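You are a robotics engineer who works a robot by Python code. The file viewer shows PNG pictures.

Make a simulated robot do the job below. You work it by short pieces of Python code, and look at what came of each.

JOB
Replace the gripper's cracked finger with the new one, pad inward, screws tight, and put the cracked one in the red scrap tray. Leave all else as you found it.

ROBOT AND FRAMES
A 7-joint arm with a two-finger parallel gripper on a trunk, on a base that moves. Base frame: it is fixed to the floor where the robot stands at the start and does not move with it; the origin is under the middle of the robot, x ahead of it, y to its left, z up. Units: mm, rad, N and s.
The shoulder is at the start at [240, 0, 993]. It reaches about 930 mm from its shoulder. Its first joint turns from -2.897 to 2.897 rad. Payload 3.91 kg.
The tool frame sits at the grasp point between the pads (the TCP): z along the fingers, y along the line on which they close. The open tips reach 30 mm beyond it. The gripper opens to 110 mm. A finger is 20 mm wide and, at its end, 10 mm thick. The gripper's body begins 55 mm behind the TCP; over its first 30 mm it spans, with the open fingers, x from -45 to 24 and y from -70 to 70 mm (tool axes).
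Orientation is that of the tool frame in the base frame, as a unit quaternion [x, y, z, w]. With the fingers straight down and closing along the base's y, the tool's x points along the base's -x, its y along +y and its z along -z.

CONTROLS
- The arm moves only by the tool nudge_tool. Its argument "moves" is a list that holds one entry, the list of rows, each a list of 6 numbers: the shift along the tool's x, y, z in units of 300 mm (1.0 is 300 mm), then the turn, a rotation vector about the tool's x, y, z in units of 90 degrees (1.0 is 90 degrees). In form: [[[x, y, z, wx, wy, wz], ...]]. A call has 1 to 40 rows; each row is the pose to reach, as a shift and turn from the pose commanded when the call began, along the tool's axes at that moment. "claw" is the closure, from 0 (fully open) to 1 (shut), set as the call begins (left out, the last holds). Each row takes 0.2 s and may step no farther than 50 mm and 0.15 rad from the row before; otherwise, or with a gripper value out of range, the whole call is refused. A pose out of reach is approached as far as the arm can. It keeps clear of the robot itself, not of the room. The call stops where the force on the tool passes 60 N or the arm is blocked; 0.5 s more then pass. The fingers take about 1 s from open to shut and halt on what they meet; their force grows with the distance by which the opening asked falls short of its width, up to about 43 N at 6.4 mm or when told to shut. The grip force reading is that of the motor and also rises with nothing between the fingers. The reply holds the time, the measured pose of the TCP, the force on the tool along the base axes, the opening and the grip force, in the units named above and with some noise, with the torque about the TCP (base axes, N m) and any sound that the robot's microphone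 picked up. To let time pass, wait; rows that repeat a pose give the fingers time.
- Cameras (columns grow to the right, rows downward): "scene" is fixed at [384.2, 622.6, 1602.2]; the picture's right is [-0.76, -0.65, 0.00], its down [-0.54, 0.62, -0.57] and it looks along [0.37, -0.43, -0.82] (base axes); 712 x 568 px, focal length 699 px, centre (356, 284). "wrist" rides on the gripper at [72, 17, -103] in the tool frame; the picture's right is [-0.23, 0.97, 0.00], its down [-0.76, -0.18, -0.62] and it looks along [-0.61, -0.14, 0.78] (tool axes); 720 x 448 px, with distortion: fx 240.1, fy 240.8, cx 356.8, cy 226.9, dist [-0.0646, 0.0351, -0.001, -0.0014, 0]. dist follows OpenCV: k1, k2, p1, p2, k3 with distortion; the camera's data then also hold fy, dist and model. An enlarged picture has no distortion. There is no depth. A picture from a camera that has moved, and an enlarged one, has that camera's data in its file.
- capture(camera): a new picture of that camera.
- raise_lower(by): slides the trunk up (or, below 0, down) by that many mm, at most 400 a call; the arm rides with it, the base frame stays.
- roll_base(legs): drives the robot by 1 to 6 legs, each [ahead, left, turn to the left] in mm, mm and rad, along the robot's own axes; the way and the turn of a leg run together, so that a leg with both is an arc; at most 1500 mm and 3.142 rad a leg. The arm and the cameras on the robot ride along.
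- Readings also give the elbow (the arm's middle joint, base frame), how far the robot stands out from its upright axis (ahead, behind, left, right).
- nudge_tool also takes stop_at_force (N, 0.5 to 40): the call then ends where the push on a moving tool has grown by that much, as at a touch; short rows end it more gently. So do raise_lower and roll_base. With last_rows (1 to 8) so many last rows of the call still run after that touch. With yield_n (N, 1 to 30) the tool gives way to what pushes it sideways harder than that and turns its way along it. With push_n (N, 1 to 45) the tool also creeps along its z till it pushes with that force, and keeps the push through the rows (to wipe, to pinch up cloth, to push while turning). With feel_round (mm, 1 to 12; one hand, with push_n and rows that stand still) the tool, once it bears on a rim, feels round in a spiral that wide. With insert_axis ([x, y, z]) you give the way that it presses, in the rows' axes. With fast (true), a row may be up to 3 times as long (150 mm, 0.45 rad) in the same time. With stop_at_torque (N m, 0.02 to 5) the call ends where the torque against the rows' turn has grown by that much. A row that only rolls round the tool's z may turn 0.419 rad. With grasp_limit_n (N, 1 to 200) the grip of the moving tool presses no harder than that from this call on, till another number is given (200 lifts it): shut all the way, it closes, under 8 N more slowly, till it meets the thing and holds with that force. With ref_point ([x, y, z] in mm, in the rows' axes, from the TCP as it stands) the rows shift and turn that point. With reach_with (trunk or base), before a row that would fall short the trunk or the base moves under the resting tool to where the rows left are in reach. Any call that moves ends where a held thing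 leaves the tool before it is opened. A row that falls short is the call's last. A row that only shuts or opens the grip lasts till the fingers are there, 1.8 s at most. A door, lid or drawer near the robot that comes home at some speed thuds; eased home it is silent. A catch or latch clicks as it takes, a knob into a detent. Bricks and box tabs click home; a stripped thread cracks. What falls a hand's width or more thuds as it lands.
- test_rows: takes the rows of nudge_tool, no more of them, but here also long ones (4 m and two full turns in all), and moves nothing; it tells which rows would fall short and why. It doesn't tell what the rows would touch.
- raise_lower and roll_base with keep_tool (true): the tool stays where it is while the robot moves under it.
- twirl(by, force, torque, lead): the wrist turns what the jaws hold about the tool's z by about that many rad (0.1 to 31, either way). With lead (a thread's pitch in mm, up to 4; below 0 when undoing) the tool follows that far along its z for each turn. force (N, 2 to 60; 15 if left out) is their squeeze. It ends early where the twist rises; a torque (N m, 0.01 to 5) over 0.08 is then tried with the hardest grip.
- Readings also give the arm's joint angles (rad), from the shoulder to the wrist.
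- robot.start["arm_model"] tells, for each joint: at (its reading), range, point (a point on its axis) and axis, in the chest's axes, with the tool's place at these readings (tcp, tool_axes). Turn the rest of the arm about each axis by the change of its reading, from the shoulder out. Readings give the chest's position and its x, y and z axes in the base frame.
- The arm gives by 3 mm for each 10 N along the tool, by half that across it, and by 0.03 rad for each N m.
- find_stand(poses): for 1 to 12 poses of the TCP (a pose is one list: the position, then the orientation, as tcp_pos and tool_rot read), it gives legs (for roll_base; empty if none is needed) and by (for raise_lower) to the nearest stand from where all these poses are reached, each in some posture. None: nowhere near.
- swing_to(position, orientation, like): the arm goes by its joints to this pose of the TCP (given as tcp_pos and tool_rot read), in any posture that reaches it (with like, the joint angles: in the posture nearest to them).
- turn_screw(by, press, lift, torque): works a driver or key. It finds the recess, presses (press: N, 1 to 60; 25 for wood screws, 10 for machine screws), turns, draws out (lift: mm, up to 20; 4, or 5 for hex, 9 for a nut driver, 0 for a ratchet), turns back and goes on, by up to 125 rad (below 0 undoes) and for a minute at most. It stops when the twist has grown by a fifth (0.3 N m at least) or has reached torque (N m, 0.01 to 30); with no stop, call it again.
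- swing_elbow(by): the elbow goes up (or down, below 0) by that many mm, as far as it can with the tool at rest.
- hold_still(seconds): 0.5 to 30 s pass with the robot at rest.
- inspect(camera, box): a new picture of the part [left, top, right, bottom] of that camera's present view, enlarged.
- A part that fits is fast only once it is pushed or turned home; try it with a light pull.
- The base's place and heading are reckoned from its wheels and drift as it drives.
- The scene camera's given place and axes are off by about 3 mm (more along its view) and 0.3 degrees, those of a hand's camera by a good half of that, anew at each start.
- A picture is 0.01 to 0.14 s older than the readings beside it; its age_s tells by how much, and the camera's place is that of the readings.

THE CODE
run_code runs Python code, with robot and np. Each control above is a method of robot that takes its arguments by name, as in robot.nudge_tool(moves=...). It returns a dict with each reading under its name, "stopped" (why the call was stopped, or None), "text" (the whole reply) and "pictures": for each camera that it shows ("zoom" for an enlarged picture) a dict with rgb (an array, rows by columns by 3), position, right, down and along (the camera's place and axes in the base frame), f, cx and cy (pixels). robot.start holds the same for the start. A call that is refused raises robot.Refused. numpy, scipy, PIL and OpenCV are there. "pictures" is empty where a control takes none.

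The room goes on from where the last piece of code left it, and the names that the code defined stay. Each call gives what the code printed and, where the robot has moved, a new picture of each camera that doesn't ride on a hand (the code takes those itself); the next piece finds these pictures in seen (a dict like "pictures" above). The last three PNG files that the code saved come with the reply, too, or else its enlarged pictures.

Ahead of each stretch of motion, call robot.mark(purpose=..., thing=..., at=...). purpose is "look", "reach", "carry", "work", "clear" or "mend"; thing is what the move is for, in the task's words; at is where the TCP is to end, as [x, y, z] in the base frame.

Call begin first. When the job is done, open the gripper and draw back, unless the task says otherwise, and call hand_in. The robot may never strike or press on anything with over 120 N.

Request:
begin()

```text
The code runs in /workdir/runs/start0.
t: 0.0
tcp_pos: [544.4, -105.7, 995.5]
tool_rot: [0.0, 1.0, 0.0, -0.001]
force: [0.2, -0.4, 0.0]
moment: [-0.01, -0.01, 0.01]
gripper_width: 110.0
grip_force: 0.1
joint angles: [1.471, 1.749, -1.023, 2.22, 2.063, -1.878, 0.876]
elbow: [305.3, -347.0, 1073.1]
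trunk travel left (down, up): [-508.0, 174.0]
robot x, y, heading: [-2.6, -1.7, -0.002]
stands out: [596.0, 340.0, 340.0, 417.0]
chest position: [139.9, 0.4, 992.8]
chest axes: [[1.0, 0.0, 0.0], [0.0, 1.0, 0.0], [0.0, 0.0, 1.0]]
at 0 s; pictures: scene
```

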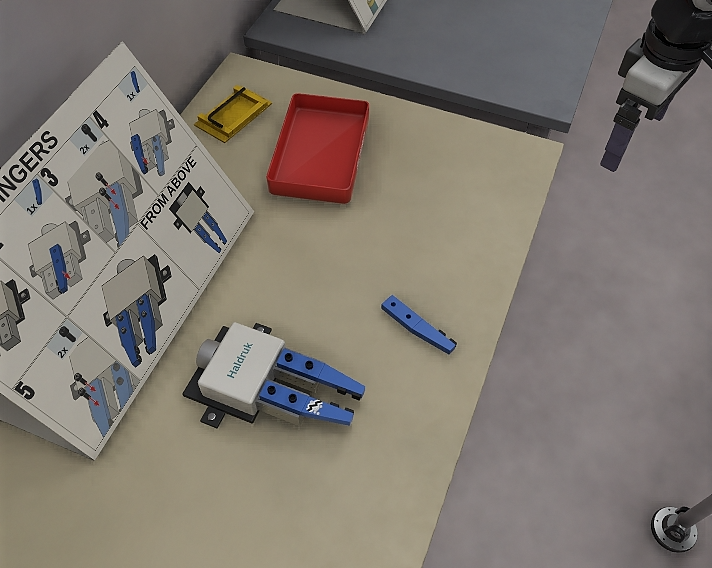

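```python
print(robot.start.keys())
print(robot.start['arm_model'])
from PIL import Image
def save(p,name):
    Image.fromarray(p['rgb']).save(name)
def zoom(cam,box,name):
    r=robot.inspect(camera=cam,box=box)
    p=r['pictures']['zoom']; save(p,name); return p
z1=zoom('scene',[170,300,390,450],'z1.png')
z2=zoom('scene',[370,280,470,365],'z2.png')
z3=zoom('scene',[180,70,290,155],'z3.png')
print({k:(v if k!='rgb' else v.shape) for k,v in z1.items()})
print({k:(v if k!='rgb' else v.shape) for k,v in robot.start['pictures']['scene'].items()})
```

```text
dict_keys(['stopped', 'text', 't', 'tcp_pos', 'tool_rot', 'force', 'moment', 'gripper_width', 'grip_force', 'joint angles', 'elbow', 'trunk travel left (down, up)', 'robot x, y, heading', 'stands out', 'chest position', 'chest axes', 'pictures', 'arm_model'])
{'at': [1.47079, 1.74795, -1.02206, 2.21936, 2.06298, -1.87797, 0.87668], 'range': [[-2.86234, 2.86234], [-1.15192, 2.16421], [-2.56563, 2.56563], [0.03491, 2.56563], [-2.86234, 2.86234], [-2.00713, 2.00713], [-3.00197, 3.00197]], 'point': [[100.0, 0.0, 100.0], [100.0, 0.0, 0.0], [110.6, -105.8, 19.0], [165.0, -346.4, 81.6], [255.9, -285.8, 132.3], [405.2, -106.5, 206.4], [405.2, -106.5, 136.4]], 'axis': [[0.0, 0.0, -1.0], [-0.995, -0.0998, 0.0], [0.0982, -0.9794, 0.1762], [-0.534, 0.0975, 0.8398], [0.6099, 0.7323, 0.3028], [0.7684, -0.64, 0.0002], [0.0004, 0.0001, -1.0]], 'slides': [False, False, False, False, False, False, False], 'tcp': [405.3, -106.5, 1.4], 'tool_axes': [[-1.0, 0.0004, -0.0004], [0.0004, 1.0, 0.0001], [0.0004, 0.0001, -1.0]]}
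{'position': array([ 384.2,  622.6, 1602.2]), 'right': array([-0.7559, -0.6547,  0.    ]), 'down': array([-0.5398,  0.6232, -0.5659]), 'along': array([ 0.3705, -0.4277, -0.8245]), 'f': 2261.4, 'cx': 602.0, 'cy': -10.5, 'age_s': 0.028, 'rgb': (568, 712, 3)}
{'position': array([ 384.2,  622.6, 1602.2]), 'right': array([-0.7559, -0.6547,  0.    ]), 'down': array([-0.5398,  0.6232, -0.5659]), 'along': array([ 0.3705, -0.4277, -0.8245]), 'f': 698.8, 'cx': 356.0, 'cy': 284.0, 'age_s': 0.028, 'rgb': (568, 712, 3)}
at 0 s; pictures: z1.png, z2.png, z3.png
```

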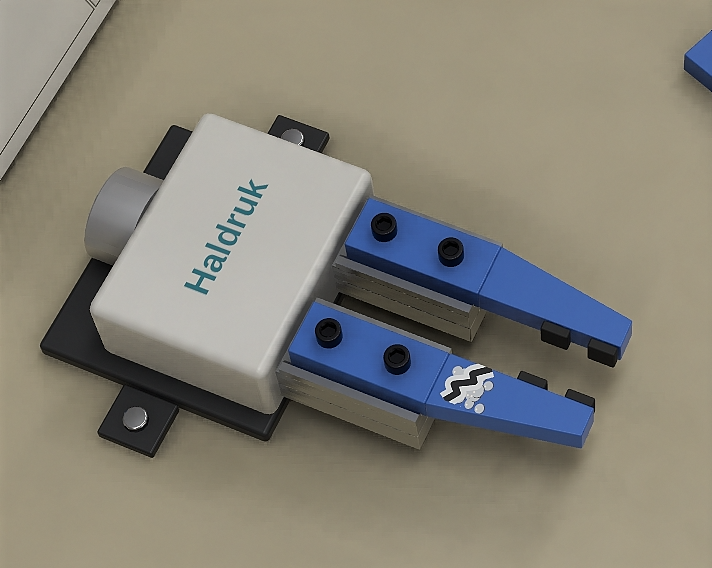

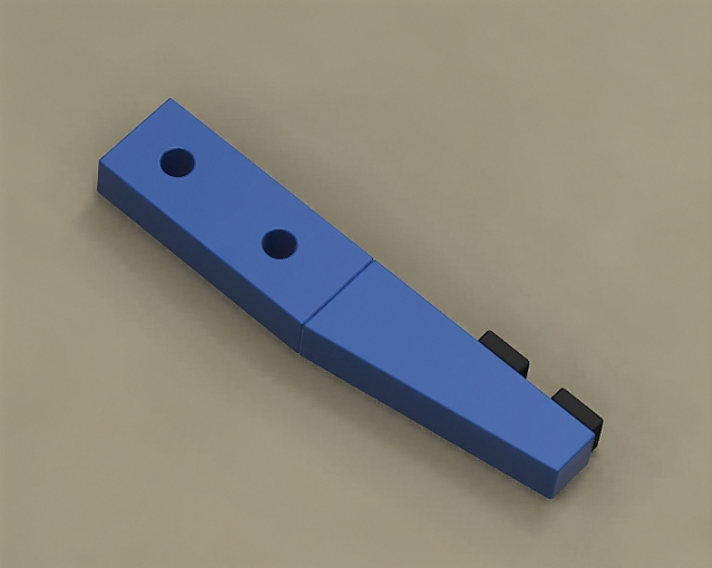

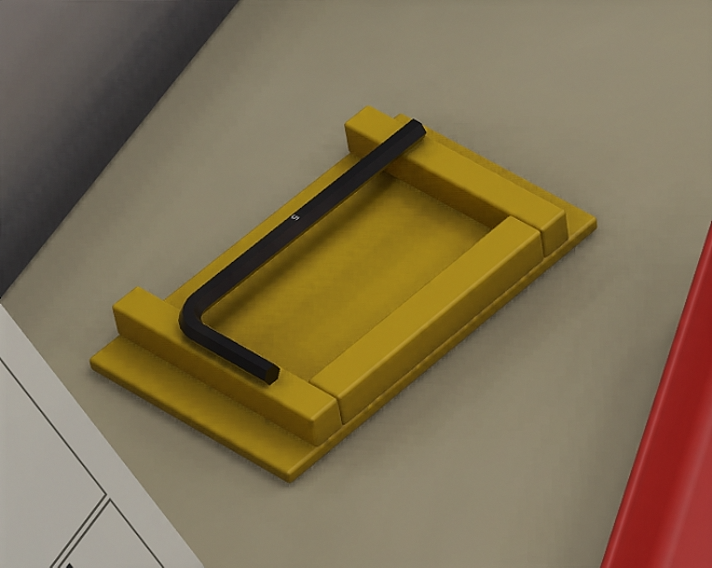

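```python
z4=zoom('scene',[0,40,260,270],'z4.png')
z5=zoom('scene',[0,230,260,470],'z5.png')
w0=robot.capture(camera='wrist')['pictures']['wrist']; save(w0,'w0.png')
print({k:(v if k!='rgb' else v.shape) for k,v in w0.items()})
```

```text
{'position': array([ 472.4,  -90.1, 1096.6]), 'right': array([0.2273, 0.9739, 0.0025]), 'down': array([ 0.7615, -0.1794,  0.6228]), 'along': array([ 0.607 , -0.1396, -0.7823]), 'f': 240.1, 'cx': 356.8, 'cy': 226.9, 'fy': 240.8, 'dist': array([-0.0646,  0.0351, -0.001 , -0.0014,  0.    ]), 'model': 'radial', 'age_s': 0.026, 'rgb': (448, 720, 3)}
at 0 s; pictures: z4.png, z5.png, w0.png
```

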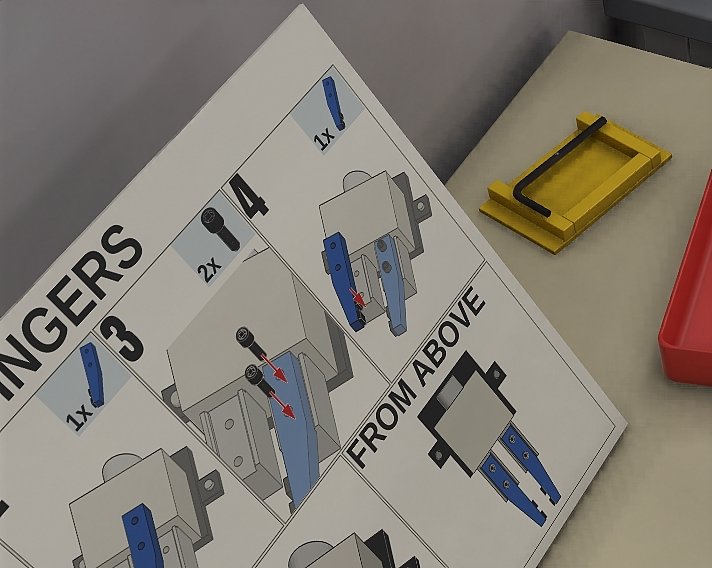

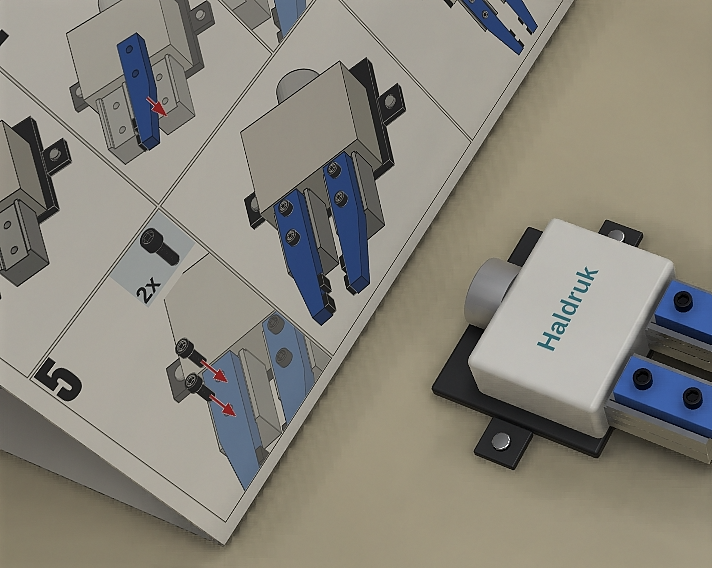

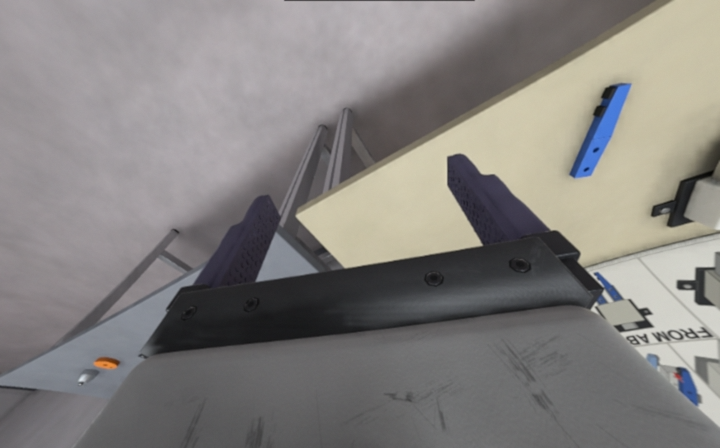

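```python
import cv2
from scipy.spatial.transform import Rotation as Rot
S=robot.start['pictures']['scene']
def ray(p,u,v):
    if 'dist' in p and p['dist'] is not None:
        K=np.array([[p['f'],0,p['cx']],[0,p.get('fy',p['f']),p['cy']],[0,0,1.]])
        x,y=cv2.undistortPointsIter(np.array([[[u,v]]],float),K,np.array(p['dist'],float),None,None,(3,100,1e-9))[0,0]
    else:
        x=(u-p['cx'])/p['f']; y=(v-p['cy'])/p.get('fy',p['f'])
    d=x*np.array(p['right'])+y*np.array(p['down'])+np.array(p['along'])
    return np.array(p['position'],float), d/np.linalg.norm(d)
def onz(p,u,v,z):
    o,d=ray(p,u,v); return o+d*(z-o[2])/d[2]
def tri(*obs):
    A=np.zeros((3,3));b=np.zeros(3);rs=[]
    for p,u,v in obs:
        o,d=ray(p,u,v);M=np.eye(3)-np.outer(d,d);A+=M;b+=M@o;rs.append((o,M))
    X=np.linalg.solve(A,b)
    return X,[float(np.linalg.norm(M@(X-o))) for o,M in rs]
def proj(p,X):
    d=np.array(X,float)-p['position'];x=d@p['right']/(d@p['along']);y=d@p['down']/(d@p['along'])
    if 'dist' in p and p['dist'] is not None:
        k1,k2,p1,p2,k3=p['dist'];r=x*x+y*y;s=1+k1*r+k2*r*r+k3*r**3
        x,y=x*s+2*p1*x*y+p2*(r+2*x*x),y*s+p1*(r+2*y*y)+2*p2*x*y
    return np.array([p['cx']+p['f']*x,p['cy']+p.get('fy',p['f'])*y])
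np.set_printoptions(precision=3,suppress=True)
wz1=zoom('wrist',[540,70,680,190],'wz1.png')
print({k:(v if k!='rgb' else v.shape) for k,v in wz1.items()})
wz2=zoom('wrist',[620,150,720,250],'wz2.png')
z6=zoom('scene',[250,335,375,435],'z6.png')
print(tri((S,563,144),(w0,296,215)))
```

```text
{'position': array([ 472.4,  -90.1, 1096.6]), 'right': array([0.227, 0.974, 0.003]), 'down': array([ 0.761, -0.179,  0.623]), 'along': array([ 0.607, -0.14 , -0.782]), 'f': 867.5, 'cx': -568.1, 'cy': 581.7, 'age_s': 0.026, 'rgb': (450, 720, 3)}
(array([ 676.804, -240.532,  777.018]), [3.178653204787127, 3.17865320478692])
at 0 s; pictures: wz1.png, wz2.png, z6.png
```

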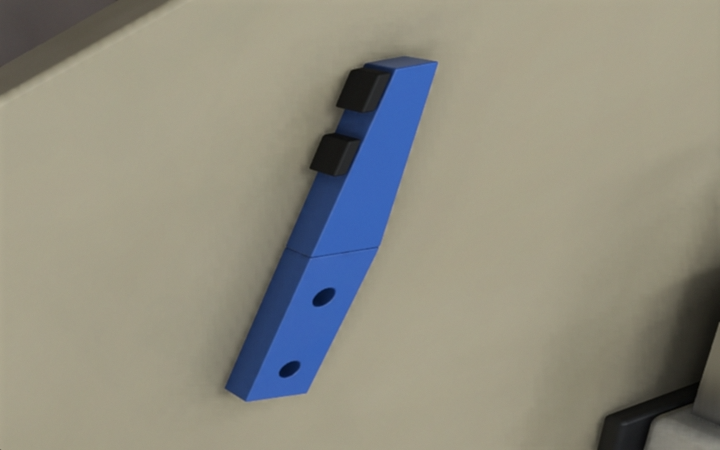

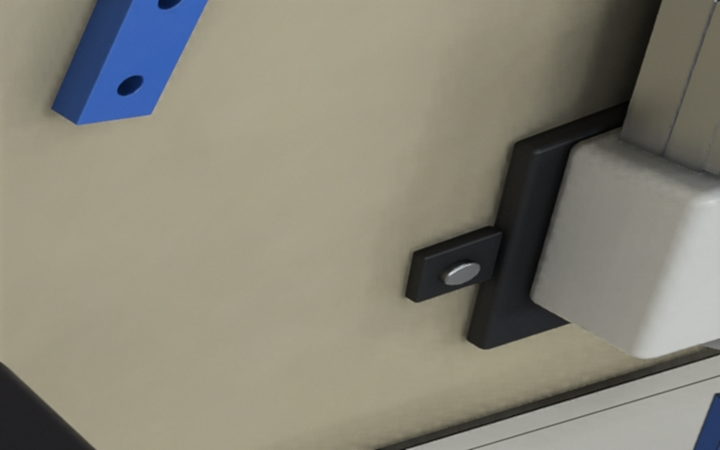

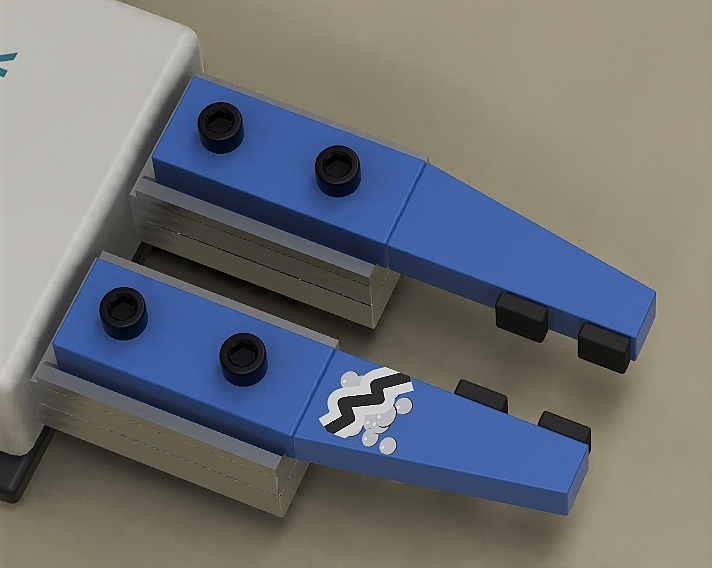

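```python
pairs={'hole_root':((177.5,162),(289.5,369)),'hole2':((279.5,244),(324,297)),
'root_pad_top':((171,98),(246.5,401)),'root_out_top':((99,160),(307,392)),
'mid_pad_top':((373,260),(310,258)),'mid_out_top':((302,325),(380,246)),
'tip_pad_top':((594,434),(394,69)),'tip_out_top':((557,470),(438,62))}
NF={}
for k,(a,b) in pairs.items():
    X,e=tri((z2,*a),(wz1,*b));NF[k]=X;print(k,X,e)
print(np.linalg.norm(NF['hole_root']-NF['hole2']),np.linalg.norm(NF['root_pad_top']-NF['root_out_top']),np.linalg.norm(NF['root_pad_top']-NF['tip_pad_top']))
print('bolt',tri((z1,292,137),(wz2,462,273)))
zt=778
for n,(u,v) in dict(t1=(563,144),t2=(423,567),t3=(232,53),board1=(95,459),board2=(254,213),tray1=(270,196),tray2=(348,204)).items(): print(n,onz(S,u,v,zt))
for n,(u,v) in dict(key_end=(419,126),key_bend=(187,322),key_short=(274,374)).items(): print(n,onz(z3,u,v,zt+18))
```

```text
hole_root [685.809 194.443 790.999] [1.726053027177178, 1.7260530271767422]
hole2 [657.641 196.123 791.035] [1.5694864897800092, 1.569486489779869]
root_pad_top [696.817 183.099 791.025] [1.7580721711982819, 1.7580721711980685]
root_out_top [698.227 204.725 790.891] [1.909804215151852, 1.9098042151520755]
mid_pad_top [641.185 186.293 790.531] [1.4141055237249986, 1.4141055237250493]
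mid_out_top [642.223 208.088 790.868] [1.6448121668133908, 1.6448121668131768]
tip_pad_top [583.054 189.383 790.404] [1.436947886208302, 1.4369478862080869]
tip_out_top [583.686 201.085 791.052] [1.3404896247291587, 1.3404896247290206]
28.217603053239777 21.67140851800163 113.9388023424529
bolt (array([797.282, 342.073, 786.506]), [2.342614943531502, 2.342614943531447])
t1 [ 679.435 -242.588  778.   ]
t2 [446.321 436.364 778.   ]
t3 [1267.412  -46.572  778.   ]
board1 [825.76 599.48 778.  ]
board2 [959.826 197.654 778.   ]
tray1 [965.778 156.896 778.   ]
tray2 [862.579  89.327 778.   ]
key_end [1161.805   19.397  796.   ]
key_bend [1152.144  111.583  796.   ]
key_short [1120.972  110.073  796.   ]
at 0 s; pictures: none, as the robot has not moved
```

```python
k1=zoom('scene',[202,108,230,133],'k1.png')
k2=zoom('scene',[222,82,252,107],'k2.png')
s1=zoom('scene',[260,378,305,412],'s1.png')
print(k1['f'],k2['f'],s1['f'])
print('pole',onz(S,674,529,0))
```

```text
11180.1 11180.1 11055.9
pole [ 129.299 -171.74     0.   ]
at 0 s; pictures: k1.png, k2.png, s1.png
```

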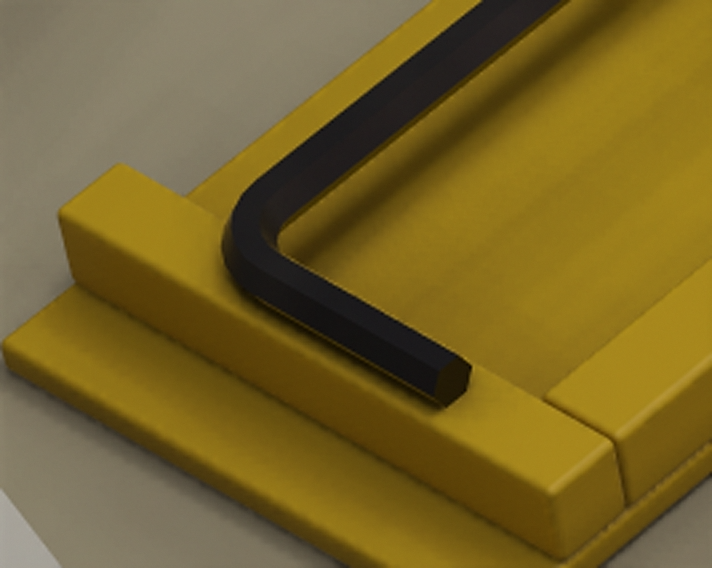

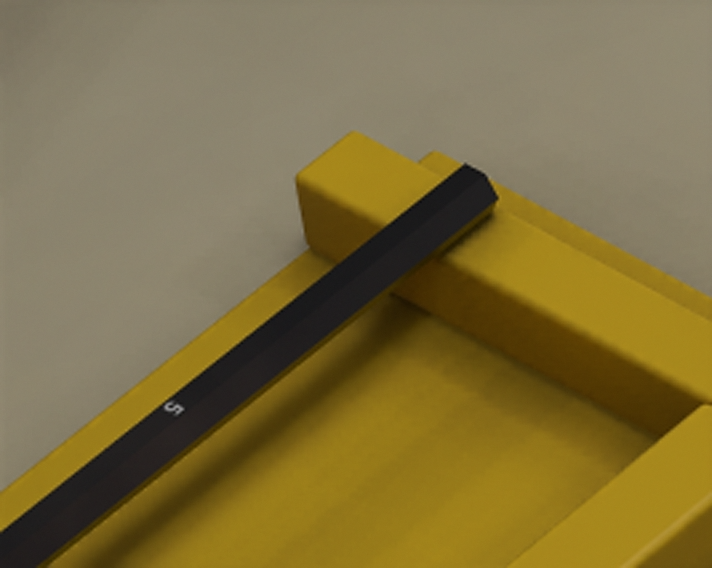

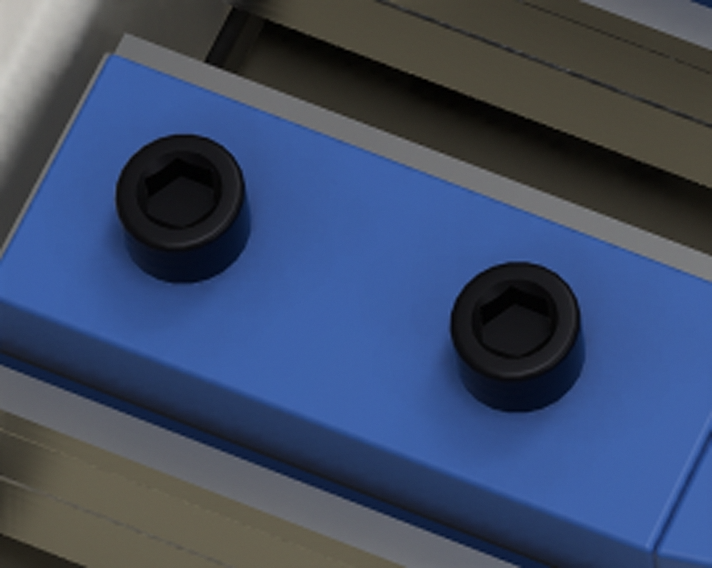

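```python
b1=zoom('scene',[610,470,712,568],'b1.png')
b2=zoom('scene',[560,0,712,190],'b2.png')
def bright(p,name,g=0.5,crop=None,s=1):
    a=(255*(p['rgb']/255.)**g).astype(np.uint8)
    if crop: a=a[crop[1]:crop[3],crop[0]:crop[2]]
    if s!=1: a=cv2.resize(a,None,fx=s,fy=s,interpolation=cv2.INTER_CUBIC)
    Image.fromarray(a).save(name)
bright(k1,'k1b.png',0.45,(200,150,500,430),3)
for X in [(0,0,0),(340,0,0),(340,0,300),(240,0,993),(240,0,1093),(140,0,993),(305,-347,1073)]: print(X,proj(S,X))
```

```text
(0, 0, 0) [693.579 635.139]
(340, 0, 0) [552.184 525.34 ]
(340, 0, 300) [588.847 480.809]
(240, 0, 993) [860.809 317.791]
(240, 0, 1093) [926.594 259.692]
(140, 0, 993) [966.289 375.265]
(305, -347, 1073) [946.779  61.157]
at 0 s; pictures: b1.png, b2.png, k1b.png
```

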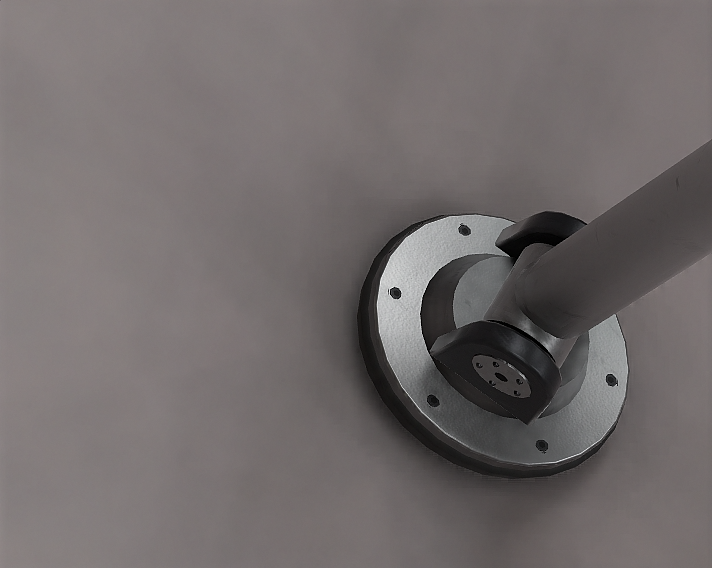

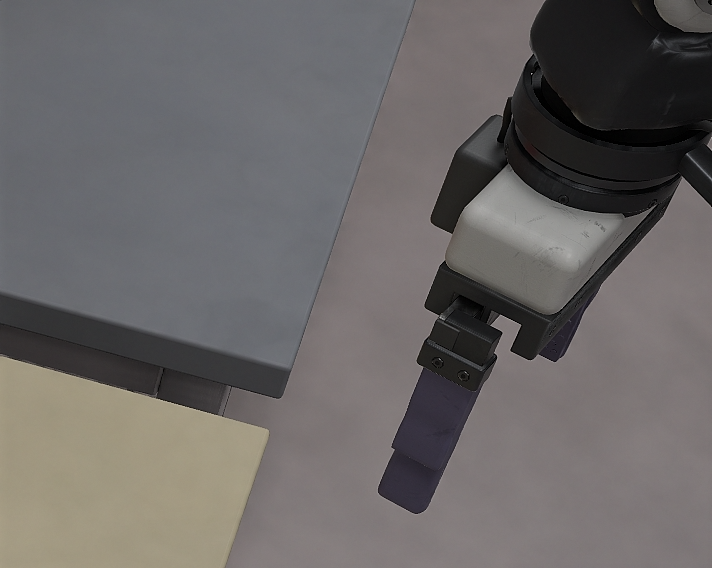

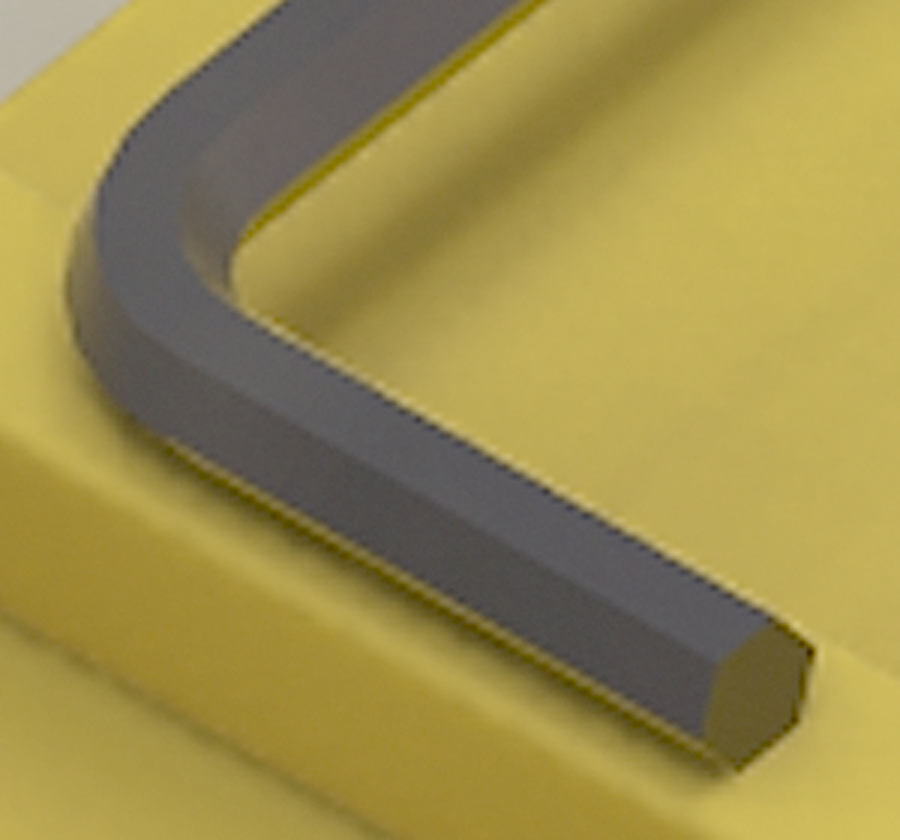

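```python
zt=779.0
def height(p,bot,top,zb):
    B=onz(p,*bot,zb);o,d=ray(p,*top)
    t=((B-o)[:2]@d[:2])/(d[:2]@d[:2]);T=o+t*d
    return B,T
print('new finger',height(z2,(97,190),(99,160),zt),height(z2,(553,498),(557,470),zt))
print('rest plate',height(z3,(291,484),(290,474),zt))
print('rail',height(k1,(563,562),(552,492),zt+3))
print('jaw',height(z6,(281,518),(280,455),zt))
print('jaw2',height(z6,(374,328),(376,264),zt))
print('plate',height(z1,(268,441),(267,430),zt))
print('housing',height(z1,(271,413),(263,372),zt+6), height(z1,(107,350),(92,302),zt+6))
zk=zt+3+10+2.5
for n,(p,u,v) in dict(short_end=(k1,453,381),long_end_top=(k2,477,170),five=(k2,174,409),bend=(k1,243,238)).items(): print(n,onz(p,u,v,zk),onz(p,u,v,zk+2.5))
for n,(p,u,v) in dict(r1a=(k1,58,213),r1b=(k1,121,164),r1c=(k1,552,492),r1d=(k1,613,441),r2a=(k2,296,176),r2b=(k2,353,131)).items(): print(n,onz(p,u,v,zt+13))
for n,(p,u,v) in dict(a=(z3,90,360),b=(z3,290,474),c=(z3,598,220),d=(z3,401,113)).items(): print(n,onz(p,u,v,zt+3))
b3=zoom('scene',[240,370,330,440],'b3.png')
b4=zoom('scene',[250,80,390,215],'b4.png')
b5=zoom('wrist',[520,220,720,448],'b5.png')
```

```text
new finger (array([700.409, 203.772, 779.   ]), array([700.354, 203.73 , 790.558])) (array([584.845, 200.189, 779.   ]), array([585.258, 200.386, 790.264]))
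rest plate (array([1103.438,  124.109,  779.   ]), array([1103.281,  123.883,  782.425]))
rail (array([1105.3  ,  112.734,  782.   ]), array([1105.114,  112.471,  791.709]))
jaw (array([666.284, 405.564, 779.   ]), array([665.049, 403.977, 811.937]))
jaw2 (array([681.991, 358.371, 779.   ]), array([680.682, 356.91 , 810.769]))
plate (array([712.932, 441.205, 779.   ]), array([712.522, 440.466, 788.871]))
housing (array([717.983, 433.631, 785.   ]), array([717.276, 432.395, 821.323])) (array([786.145, 457.282, 785.   ]), array([785.501, 455.731, 825.462]))
short_end [1122.39   109.678  794.5  ] [1120.105  111.265  797.   ]
long_end_top [1164.809   17.18   794.5  ] [1162.393   19.054  797.   ]
five [1161.536   65.036  794.5  ] [1159.13    66.762  797.   ]
bend [1154.848  109.361  794.5  ] [1152.462  110.95   797.   ]
r1a [1174.793  117.935  792.   ]
r1b [1175.415  108.528  792.   ]
r1c [1104.855  112.654  792.   ]
r1d [1105.59   103.349  792.   ]
r2a [1181.413   28.893  792.   ]
r2b [1182.097   19.713  792.   ]
a [1173.913  129.011  782.   ]
b [1103.654  123.624  782.   ]
c [1111.783    3.888  782.   ]
d [1182.876    8.425  782.   ]
at 0 s; pictures: b3.png, b4.png, b5.png
```

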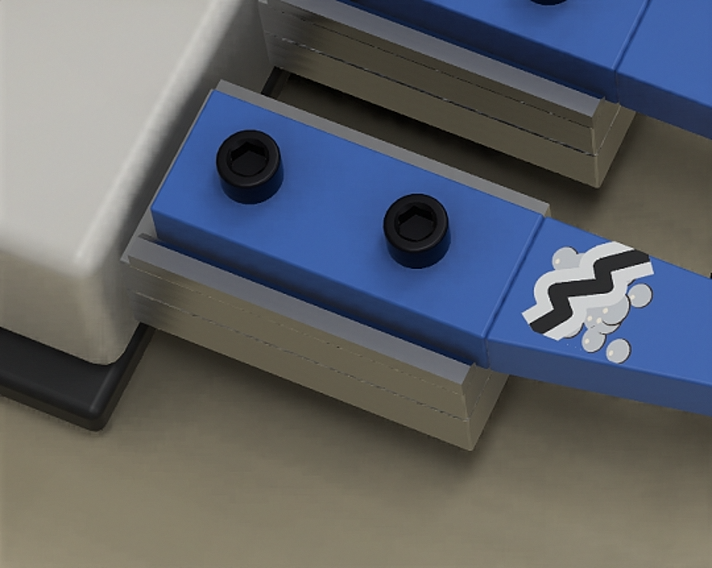

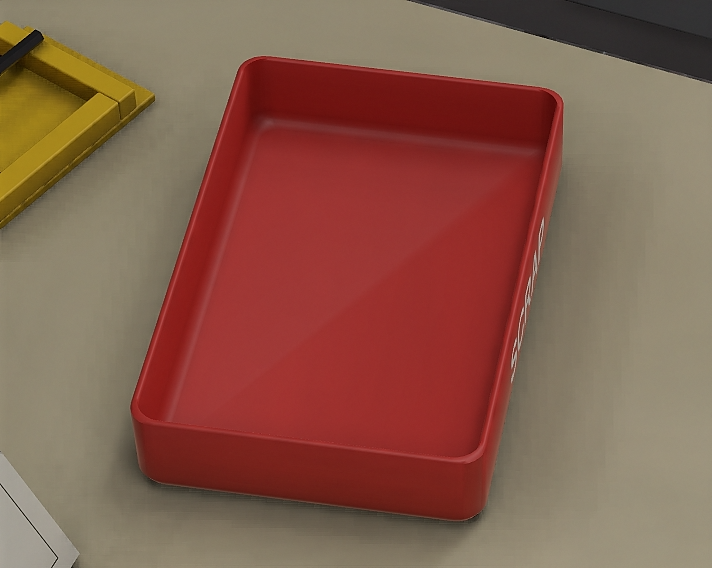

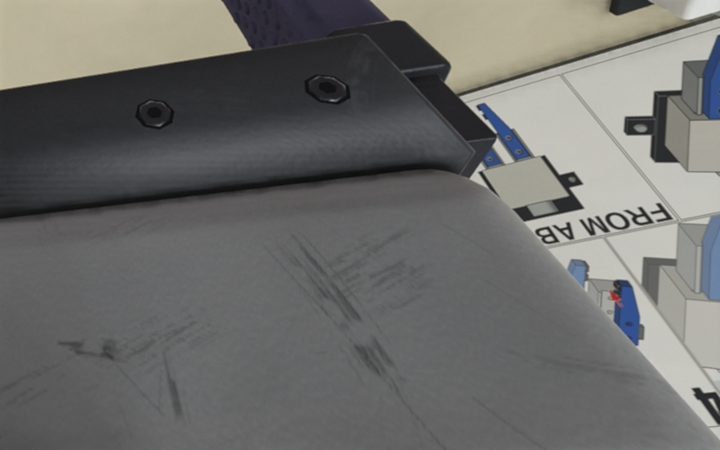

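```python
c1=zoom('scene',[0,0,300,200],'c1.png'); bright(c1,'c1.png',0.7)
c2=zoom('wrist',[0,320,200,448],'c2.png')
c3=zoom('wrist',[240,90,420,280],'c3.png')
def onplane(p,u,v,P0,n):
    o,d=ray(p,u,v);n=np.array(n,float);return o+d*((np.array(P0)-o)@n)/(d@n)
B1=onz(S,95,459,zt);B2=onz(S,254,213,zt);eb=(B1-B2)/np.linalg.norm(B1-B2)
print(B1,B2,eb,onplane(S,123,41,B2,eb))
print(onz(S,232,53,zt),onz(S,181,114,zt))
for n,(u,v) in dict(a=(243,56),b=(563,92),c=(485,462),d=(131,417)).items(): print(n,onz(b4,u,v,zt+30))
print(height(b4,(470,520),(470,462),zt))
```

```text
[825.224 599.508 779.   ] [959.128 198.17  779.   ] [-0.316  0.949  0.   ] [1101.146  245.553 1046.768]
[1266.341  -45.76   779.   ] [1212.539  124.78   779.   ]
a [1077.672  -15.294  809.   ]
b [966.429 -83.318 809.   ]
c [860.248  85.44  809.   ]
d [972.307 153.47  809.   ]
(array([863.626,  90.269, 779.   ]), array([863.378,  90.046, 810.583]))
at 0 s; pictures: c1.png, c2.png, c3.png
```

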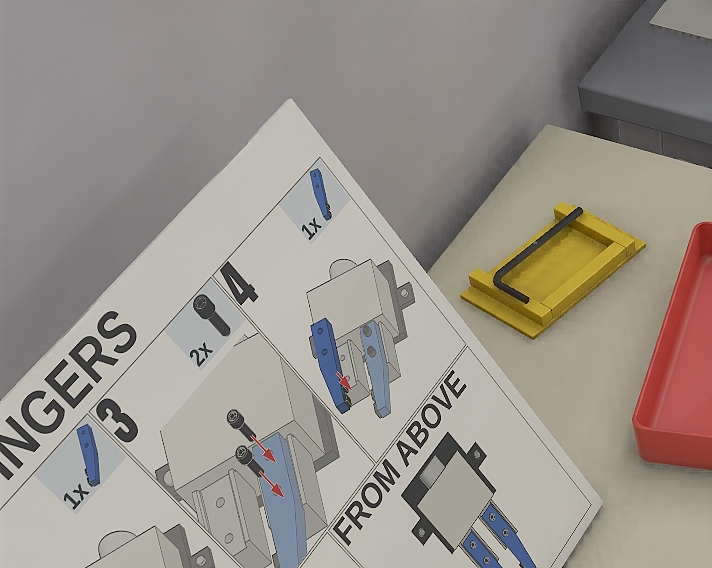

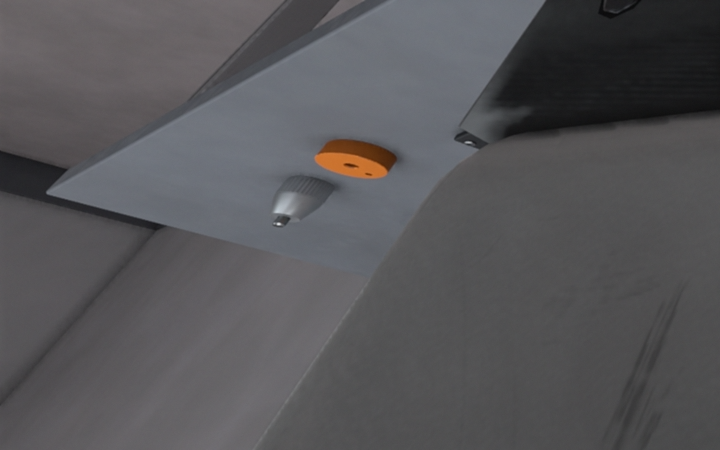

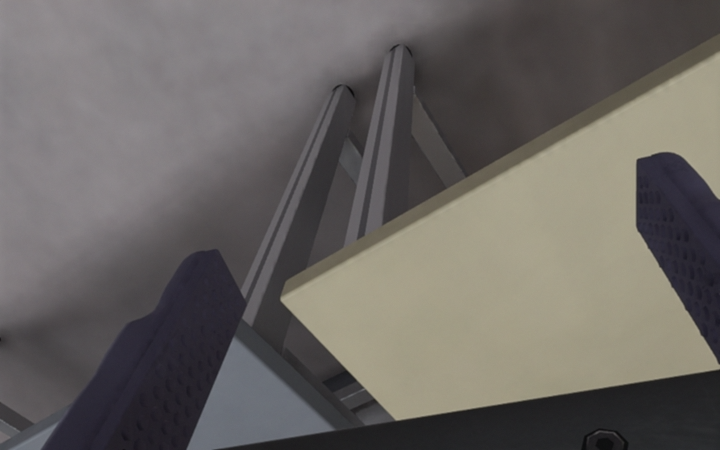

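```python
a=onz(c2,0,151,0);b=onz(c2,68,170,0);print(a,b,(b-a)/np.linalg.norm(b-a))
nT=np.array([0.949,0.316,0]);print(a@nT,b@nT,onz(S,232,53,zt)@nT,onz(S,563,144,zt)@nT, np.array([1159,66,0])@nT)
for u,v in [(0,190),(152,229)]:
    print(onplane(c2,u,v,a,nT))
print('grey table', onz(c2,47,192,800)@nT, onz(S,244,35,800)@nT, onz(S,571,124,800)@nT)
print('legs',onz(c3,400,48,0),onz(c3,343,88,0))
```

```text
[ 2235.76  -4410.618     0.   ] [ 2397.993 -4359.453     0.   ] [0.954 0.301 0.   ]
727.9808503062386 898.1085093161712 1187.2970437388392 568.1179570300155 1120.7469999999998
[ 1937.433 -3514.694   292.777]
[ 1347.113 -1741.864   697.516]
grey table 558.1296988436285 1175.624649907899 566.3032174631343
legs [ 693.701 -182.272    0.   ] [ 735.916 -303.783    0.   ]
at 0 s; pictures: none, as the robot has not moved
```

```python
f1=zoom('wrist',[420,140,580,260],'f1.png'); bright(f1,'f1.png',0.6)
f2=zoom('wrist',[160,180,320,300],'f2.png'); bright(f2,'f2.png',0.6)
f3=zoom('scene',[585,90,675,180],'f3.png'); bright(f3,'f3.png',0.6)
st=robot.start
def pose(r): return np.array(r['tcp_pos'],float),Rot.from_quat(r['tool_rot']).as_matrix()
p0,R0=pose(st)
for q in [(10,55,30),(-10,55,30),(10,65,30),(-10,65,30),(10,55,0),(-10,55,0)]:
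    X=p0+R0@np.array(q); X2=p0+R0@(np.array(q)*[1,-1,1]); print(q,proj(f1,X),proj(f3,X),proj(f2,X2))
print(R0.T@(w0['position']-p0),R0.T@w0['right'],R0.T@w0['down'],R0.T@w0['along'])
import time
```

```text
(10, 55, 30) [161.673  54.826] [288.719 511.796] [474.905  47.287]
(-10, 55, 30) [160.684 167.84 ] [198.49  463.615] [523.716 139.25 ]
(10, 65, 30) [229.184  40.216] [263.537 540.068] [421.356  58.876]
(-10, 65, 30) [222.535 155.537] [173.081 491.41 ] [473.735 149.192]
(10, 55, 0) [233.752 145.324] [337.153 402.034] [415.868 153.661]
(-10, 55, 0) [225.465 270.875] [243.882 353.415] [478.102 251.825]
[  72.202   15.6   -100.956] [-0.227  0.974 -0.003] [-0.76  -0.179 -0.624] [-0.609 -0.14   0.781]
at 0 s; pictures: f1.png, f2.png, f3.png
```

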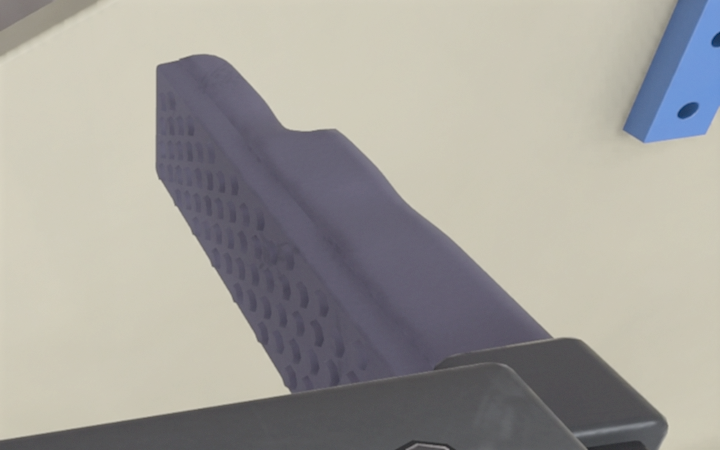

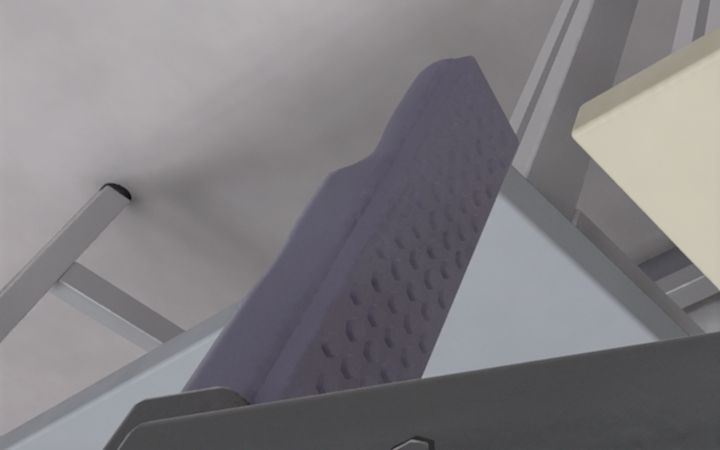

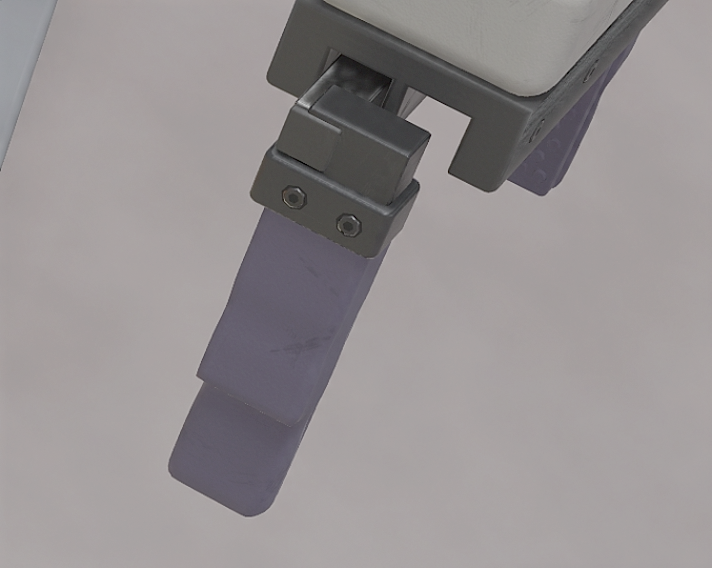

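```python
for i in range(4):
    r=robot.capture(camera='wrist'); p=r['pictures']['wrist']
    print({k:v for k,v in r.items() if k not in('pictures',)}, p['position'],p['along'])
AM=st['arm_model'];q0=np.array(AM['at']);QR=np.array(AM['range']);AP=np.array(AM['point']);AA=np.array(AM['axis']);AA/=np.linalg.norm(AA,axis=1)[:,None]
def fk(q):
    R=np.eye(3);t=np.zeros(3);pts=[]
    for i in range(7):
        pts.append(R@AP[i]+t)
        Ri=Rot.from_rotvec(AA[i]*(q[i]-q0[i])).as_matrix();ti=AP[i]-Ri@AP[i]
        t=R@ti+t;R=R@Ri
    return R@np.array(AM['tcp'])+t,R@np.array(AM['tool_axes']).T,np.array(pts)
print(fk(np.zeros(7)))
print(fk(st['joint angles'])[0]+st['chest position'])
```

```text
{'stopped': None, 'text': 'taken', 'taken': ''} [ 472.4  -90.1 1096.6] [ 0.607 -0.14  -0.782]
{'stopped': None, 'text': 'taken', 'taken': ''} [ 472.4  -90.1 1096.6] [ 0.607 -0.14  -0.782]
{'stopped': None, 'text': 'taken', 'taken': ''} [ 472.4  -90.1 1096.6] [ 0.607 -0.14  -0.782]
{'stopped': None, 'text': 'taken', 'taken': ''} [ 472.4  -90.1 1096.6] [ 0.607 -0.14  -0.782]
(array([ 100.01 ,    0.009, -925.018]), array([[-1.,  0., -0.],
       [ 0.,  1., -0.],
       [ 0., -0., -1.]]), array([[ 100.   ,    0.   ,  100.   ],
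       [ 100.   ,    0.   ,    0.   ],
       [  99.964,   -0.012, -108.014],
       [ 135.301,   -0.075, -360.041],
       [ 100.07 ,   -0.018, -475.213],
       [ 100.026,    0.006, -720.018],
       [  99.989,    0.023, -790.018]]))
[ 545.02  -106.114  993.975]
at 0 s; pictures: none, as the robot has not moved
```

```python
for zz in (823,825,827,829):
    a=onz(s1,180.5,192.5,zz);b=onz(s1,516,321,zz);print(zz,a,b,np.linalg.norm(a-b),np.degrees(np.arctan2(*(a-b)[1::-1])))
print('other',onz(z6,219.5,123,827),onz(z6,337,166.5,827))
for zz in (819,821,823):
  print(zz,[onz(z6,u,v,zz) for u,v in [(99,258),(55,341),(335,348),(294,436),(589,446),(567,492)]])
print('jaw bottom',onz(b3,470,451,zt),onz(b3,596,188,zt))
for zz in (810,812,814): print('lip',zz,onz(b3,463,384,zz),onz(b3,550,204,zz),onz(b3,221,79,zz),onz(b3,128,258,zz))
for zz in (821,825):
  print('housing',[onz(z1,u,v,zz) for u,v in [(203,110),(377,172),(266,378),(87,306)]])
print('plate',[onz(z1,u,v,zt+6) for u,v in [(172,124),(40,346),(268,432)]])
h1=zoom('scene',[180,310,300,430],'h1.png')
```

```text
823 [710.303 404.525 823.   ] [683.12  395.355 823.   ] 28.687635465553093 18.641648704369544
825 [709.466 405.085 825.   ] [682.353 395.938 825.   ] 28.614001904296497 18.64164870436973
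827 [708.629 405.644 827.   ] [681.586 396.521 827.   ] 28.540368343039958 18.641648704369516
829 [707.792 406.204 829.   ] [680.819 397.105 829.   ] 28.466734781783344 18.64164870436959
other [724.197 359.661 827.   ] [697.169 350.556 827.   ]
819 [array([724.362, 398.255, 819.   ]), array([717.469, 418.538, 819.   ]), array([670.666, 380.184, 819.   ]), array([663.282, 400.832, 819.   ]), array([614.361, 361.488, 819.   ]), array([611.019, 372.398, 819.   ])]
821 [array([723.494, 398.828, 821.   ]), array([716.618, 419.059, 821.   ]), array([669.934, 380.803, 821.   ]), array([662.569, 401.398, 821.   ]), array([613.773, 362.154, 821.   ]), array([610.44 , 373.037, 821.   ])]
823 [array([722.625, 399.401, 823.   ]), array([715.767, 419.58 , 823.   ]), array([669.203, 381.422, 823.   ]), array([661.856, 401.964, 823.   ]), array([613.185, 362.821, 823.   ]), array([609.861, 373.676, 823.   ])]
jaw bottom [666.263 405.375 779.   ] [682.207 358.763 779.   ]
lip 810 [664.007 406.306 810.   ] [674.568 375.437 810.   ] [728.949 393.786 810.   ] [717.98 425.21 810.  ]
lip 812 [663.3   406.853 812.   ] [673.835 376.061 812.   ] [728.079 394.363 812.   ] [717.137 425.709 812.   ]
lip 814 [662.594 407.399 814.   ] [673.102 376.685 814.   ] [727.209 394.941 814.   ] [716.295 426.207 814.   ]
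housing [array([818.473, 367.599, 821.   ]), array([745.229, 342.261, 821.   ]), array([714.808, 433.291, 821.   ]), array([787.978, 457.162, 821.   ])]
housing [array([816.25 , 368.905, 825.   ]), array([743.38 , 343.696, 825.   ]), array([713.115, 434.261, 825.   ]), array([785.911, 458.009, 825.   ])]
plate [array([843.317, 369.158, 785.   ]), array([807.47 , 473.463, 785.   ]), array([713.199, 439.926, 785.   ])]
at 0 s; pictures: h1.png
```

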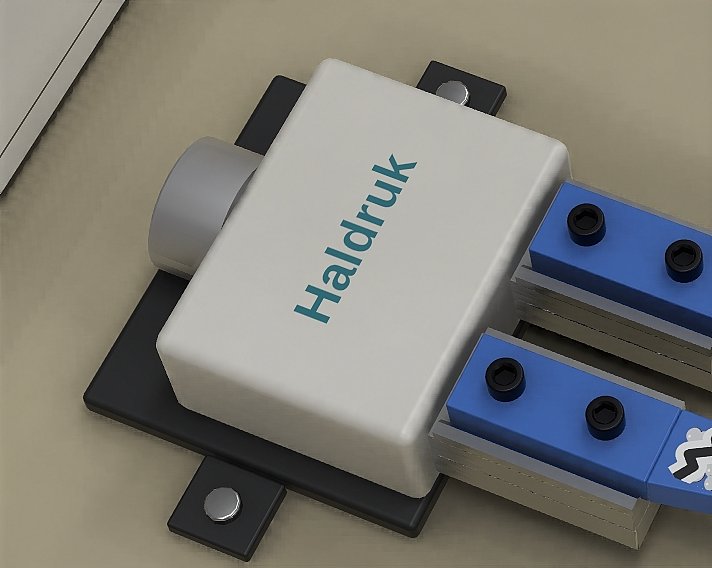

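```python
d1=zoom('scene',[60,135,150,250],'d1.png')
d2=zoom('scene',[90,245,190,370],'d2.png')
d3=zoom('wrist',[660,140,720,240],'d3.png')
print(height(wz2,(531,296),(643,358),zt+6))
print(height(wz2,(468,338),(484,348),zt))
print(tri((h1,326,57),(wz2,645,357)))
print(tri((h1,277,76),(wz2,484,348)))
```

```text
(array([813.314, 373.527, 785.   ]), array([813.455, 373.423, 820.6  ]))
(array([837.598, 370.846, 779.   ]), array([837.674, 370.786, 785.032]))
(array([812.423, 369.664, 823.93 ]), [2.3594268332057804, 2.35942683320567])
(array([839.781, 370.733, 785.804]), [2.112327257166298, 2.1123272571663376])
at 0 s; pictures: d1.png, d2.png, d3.png
```

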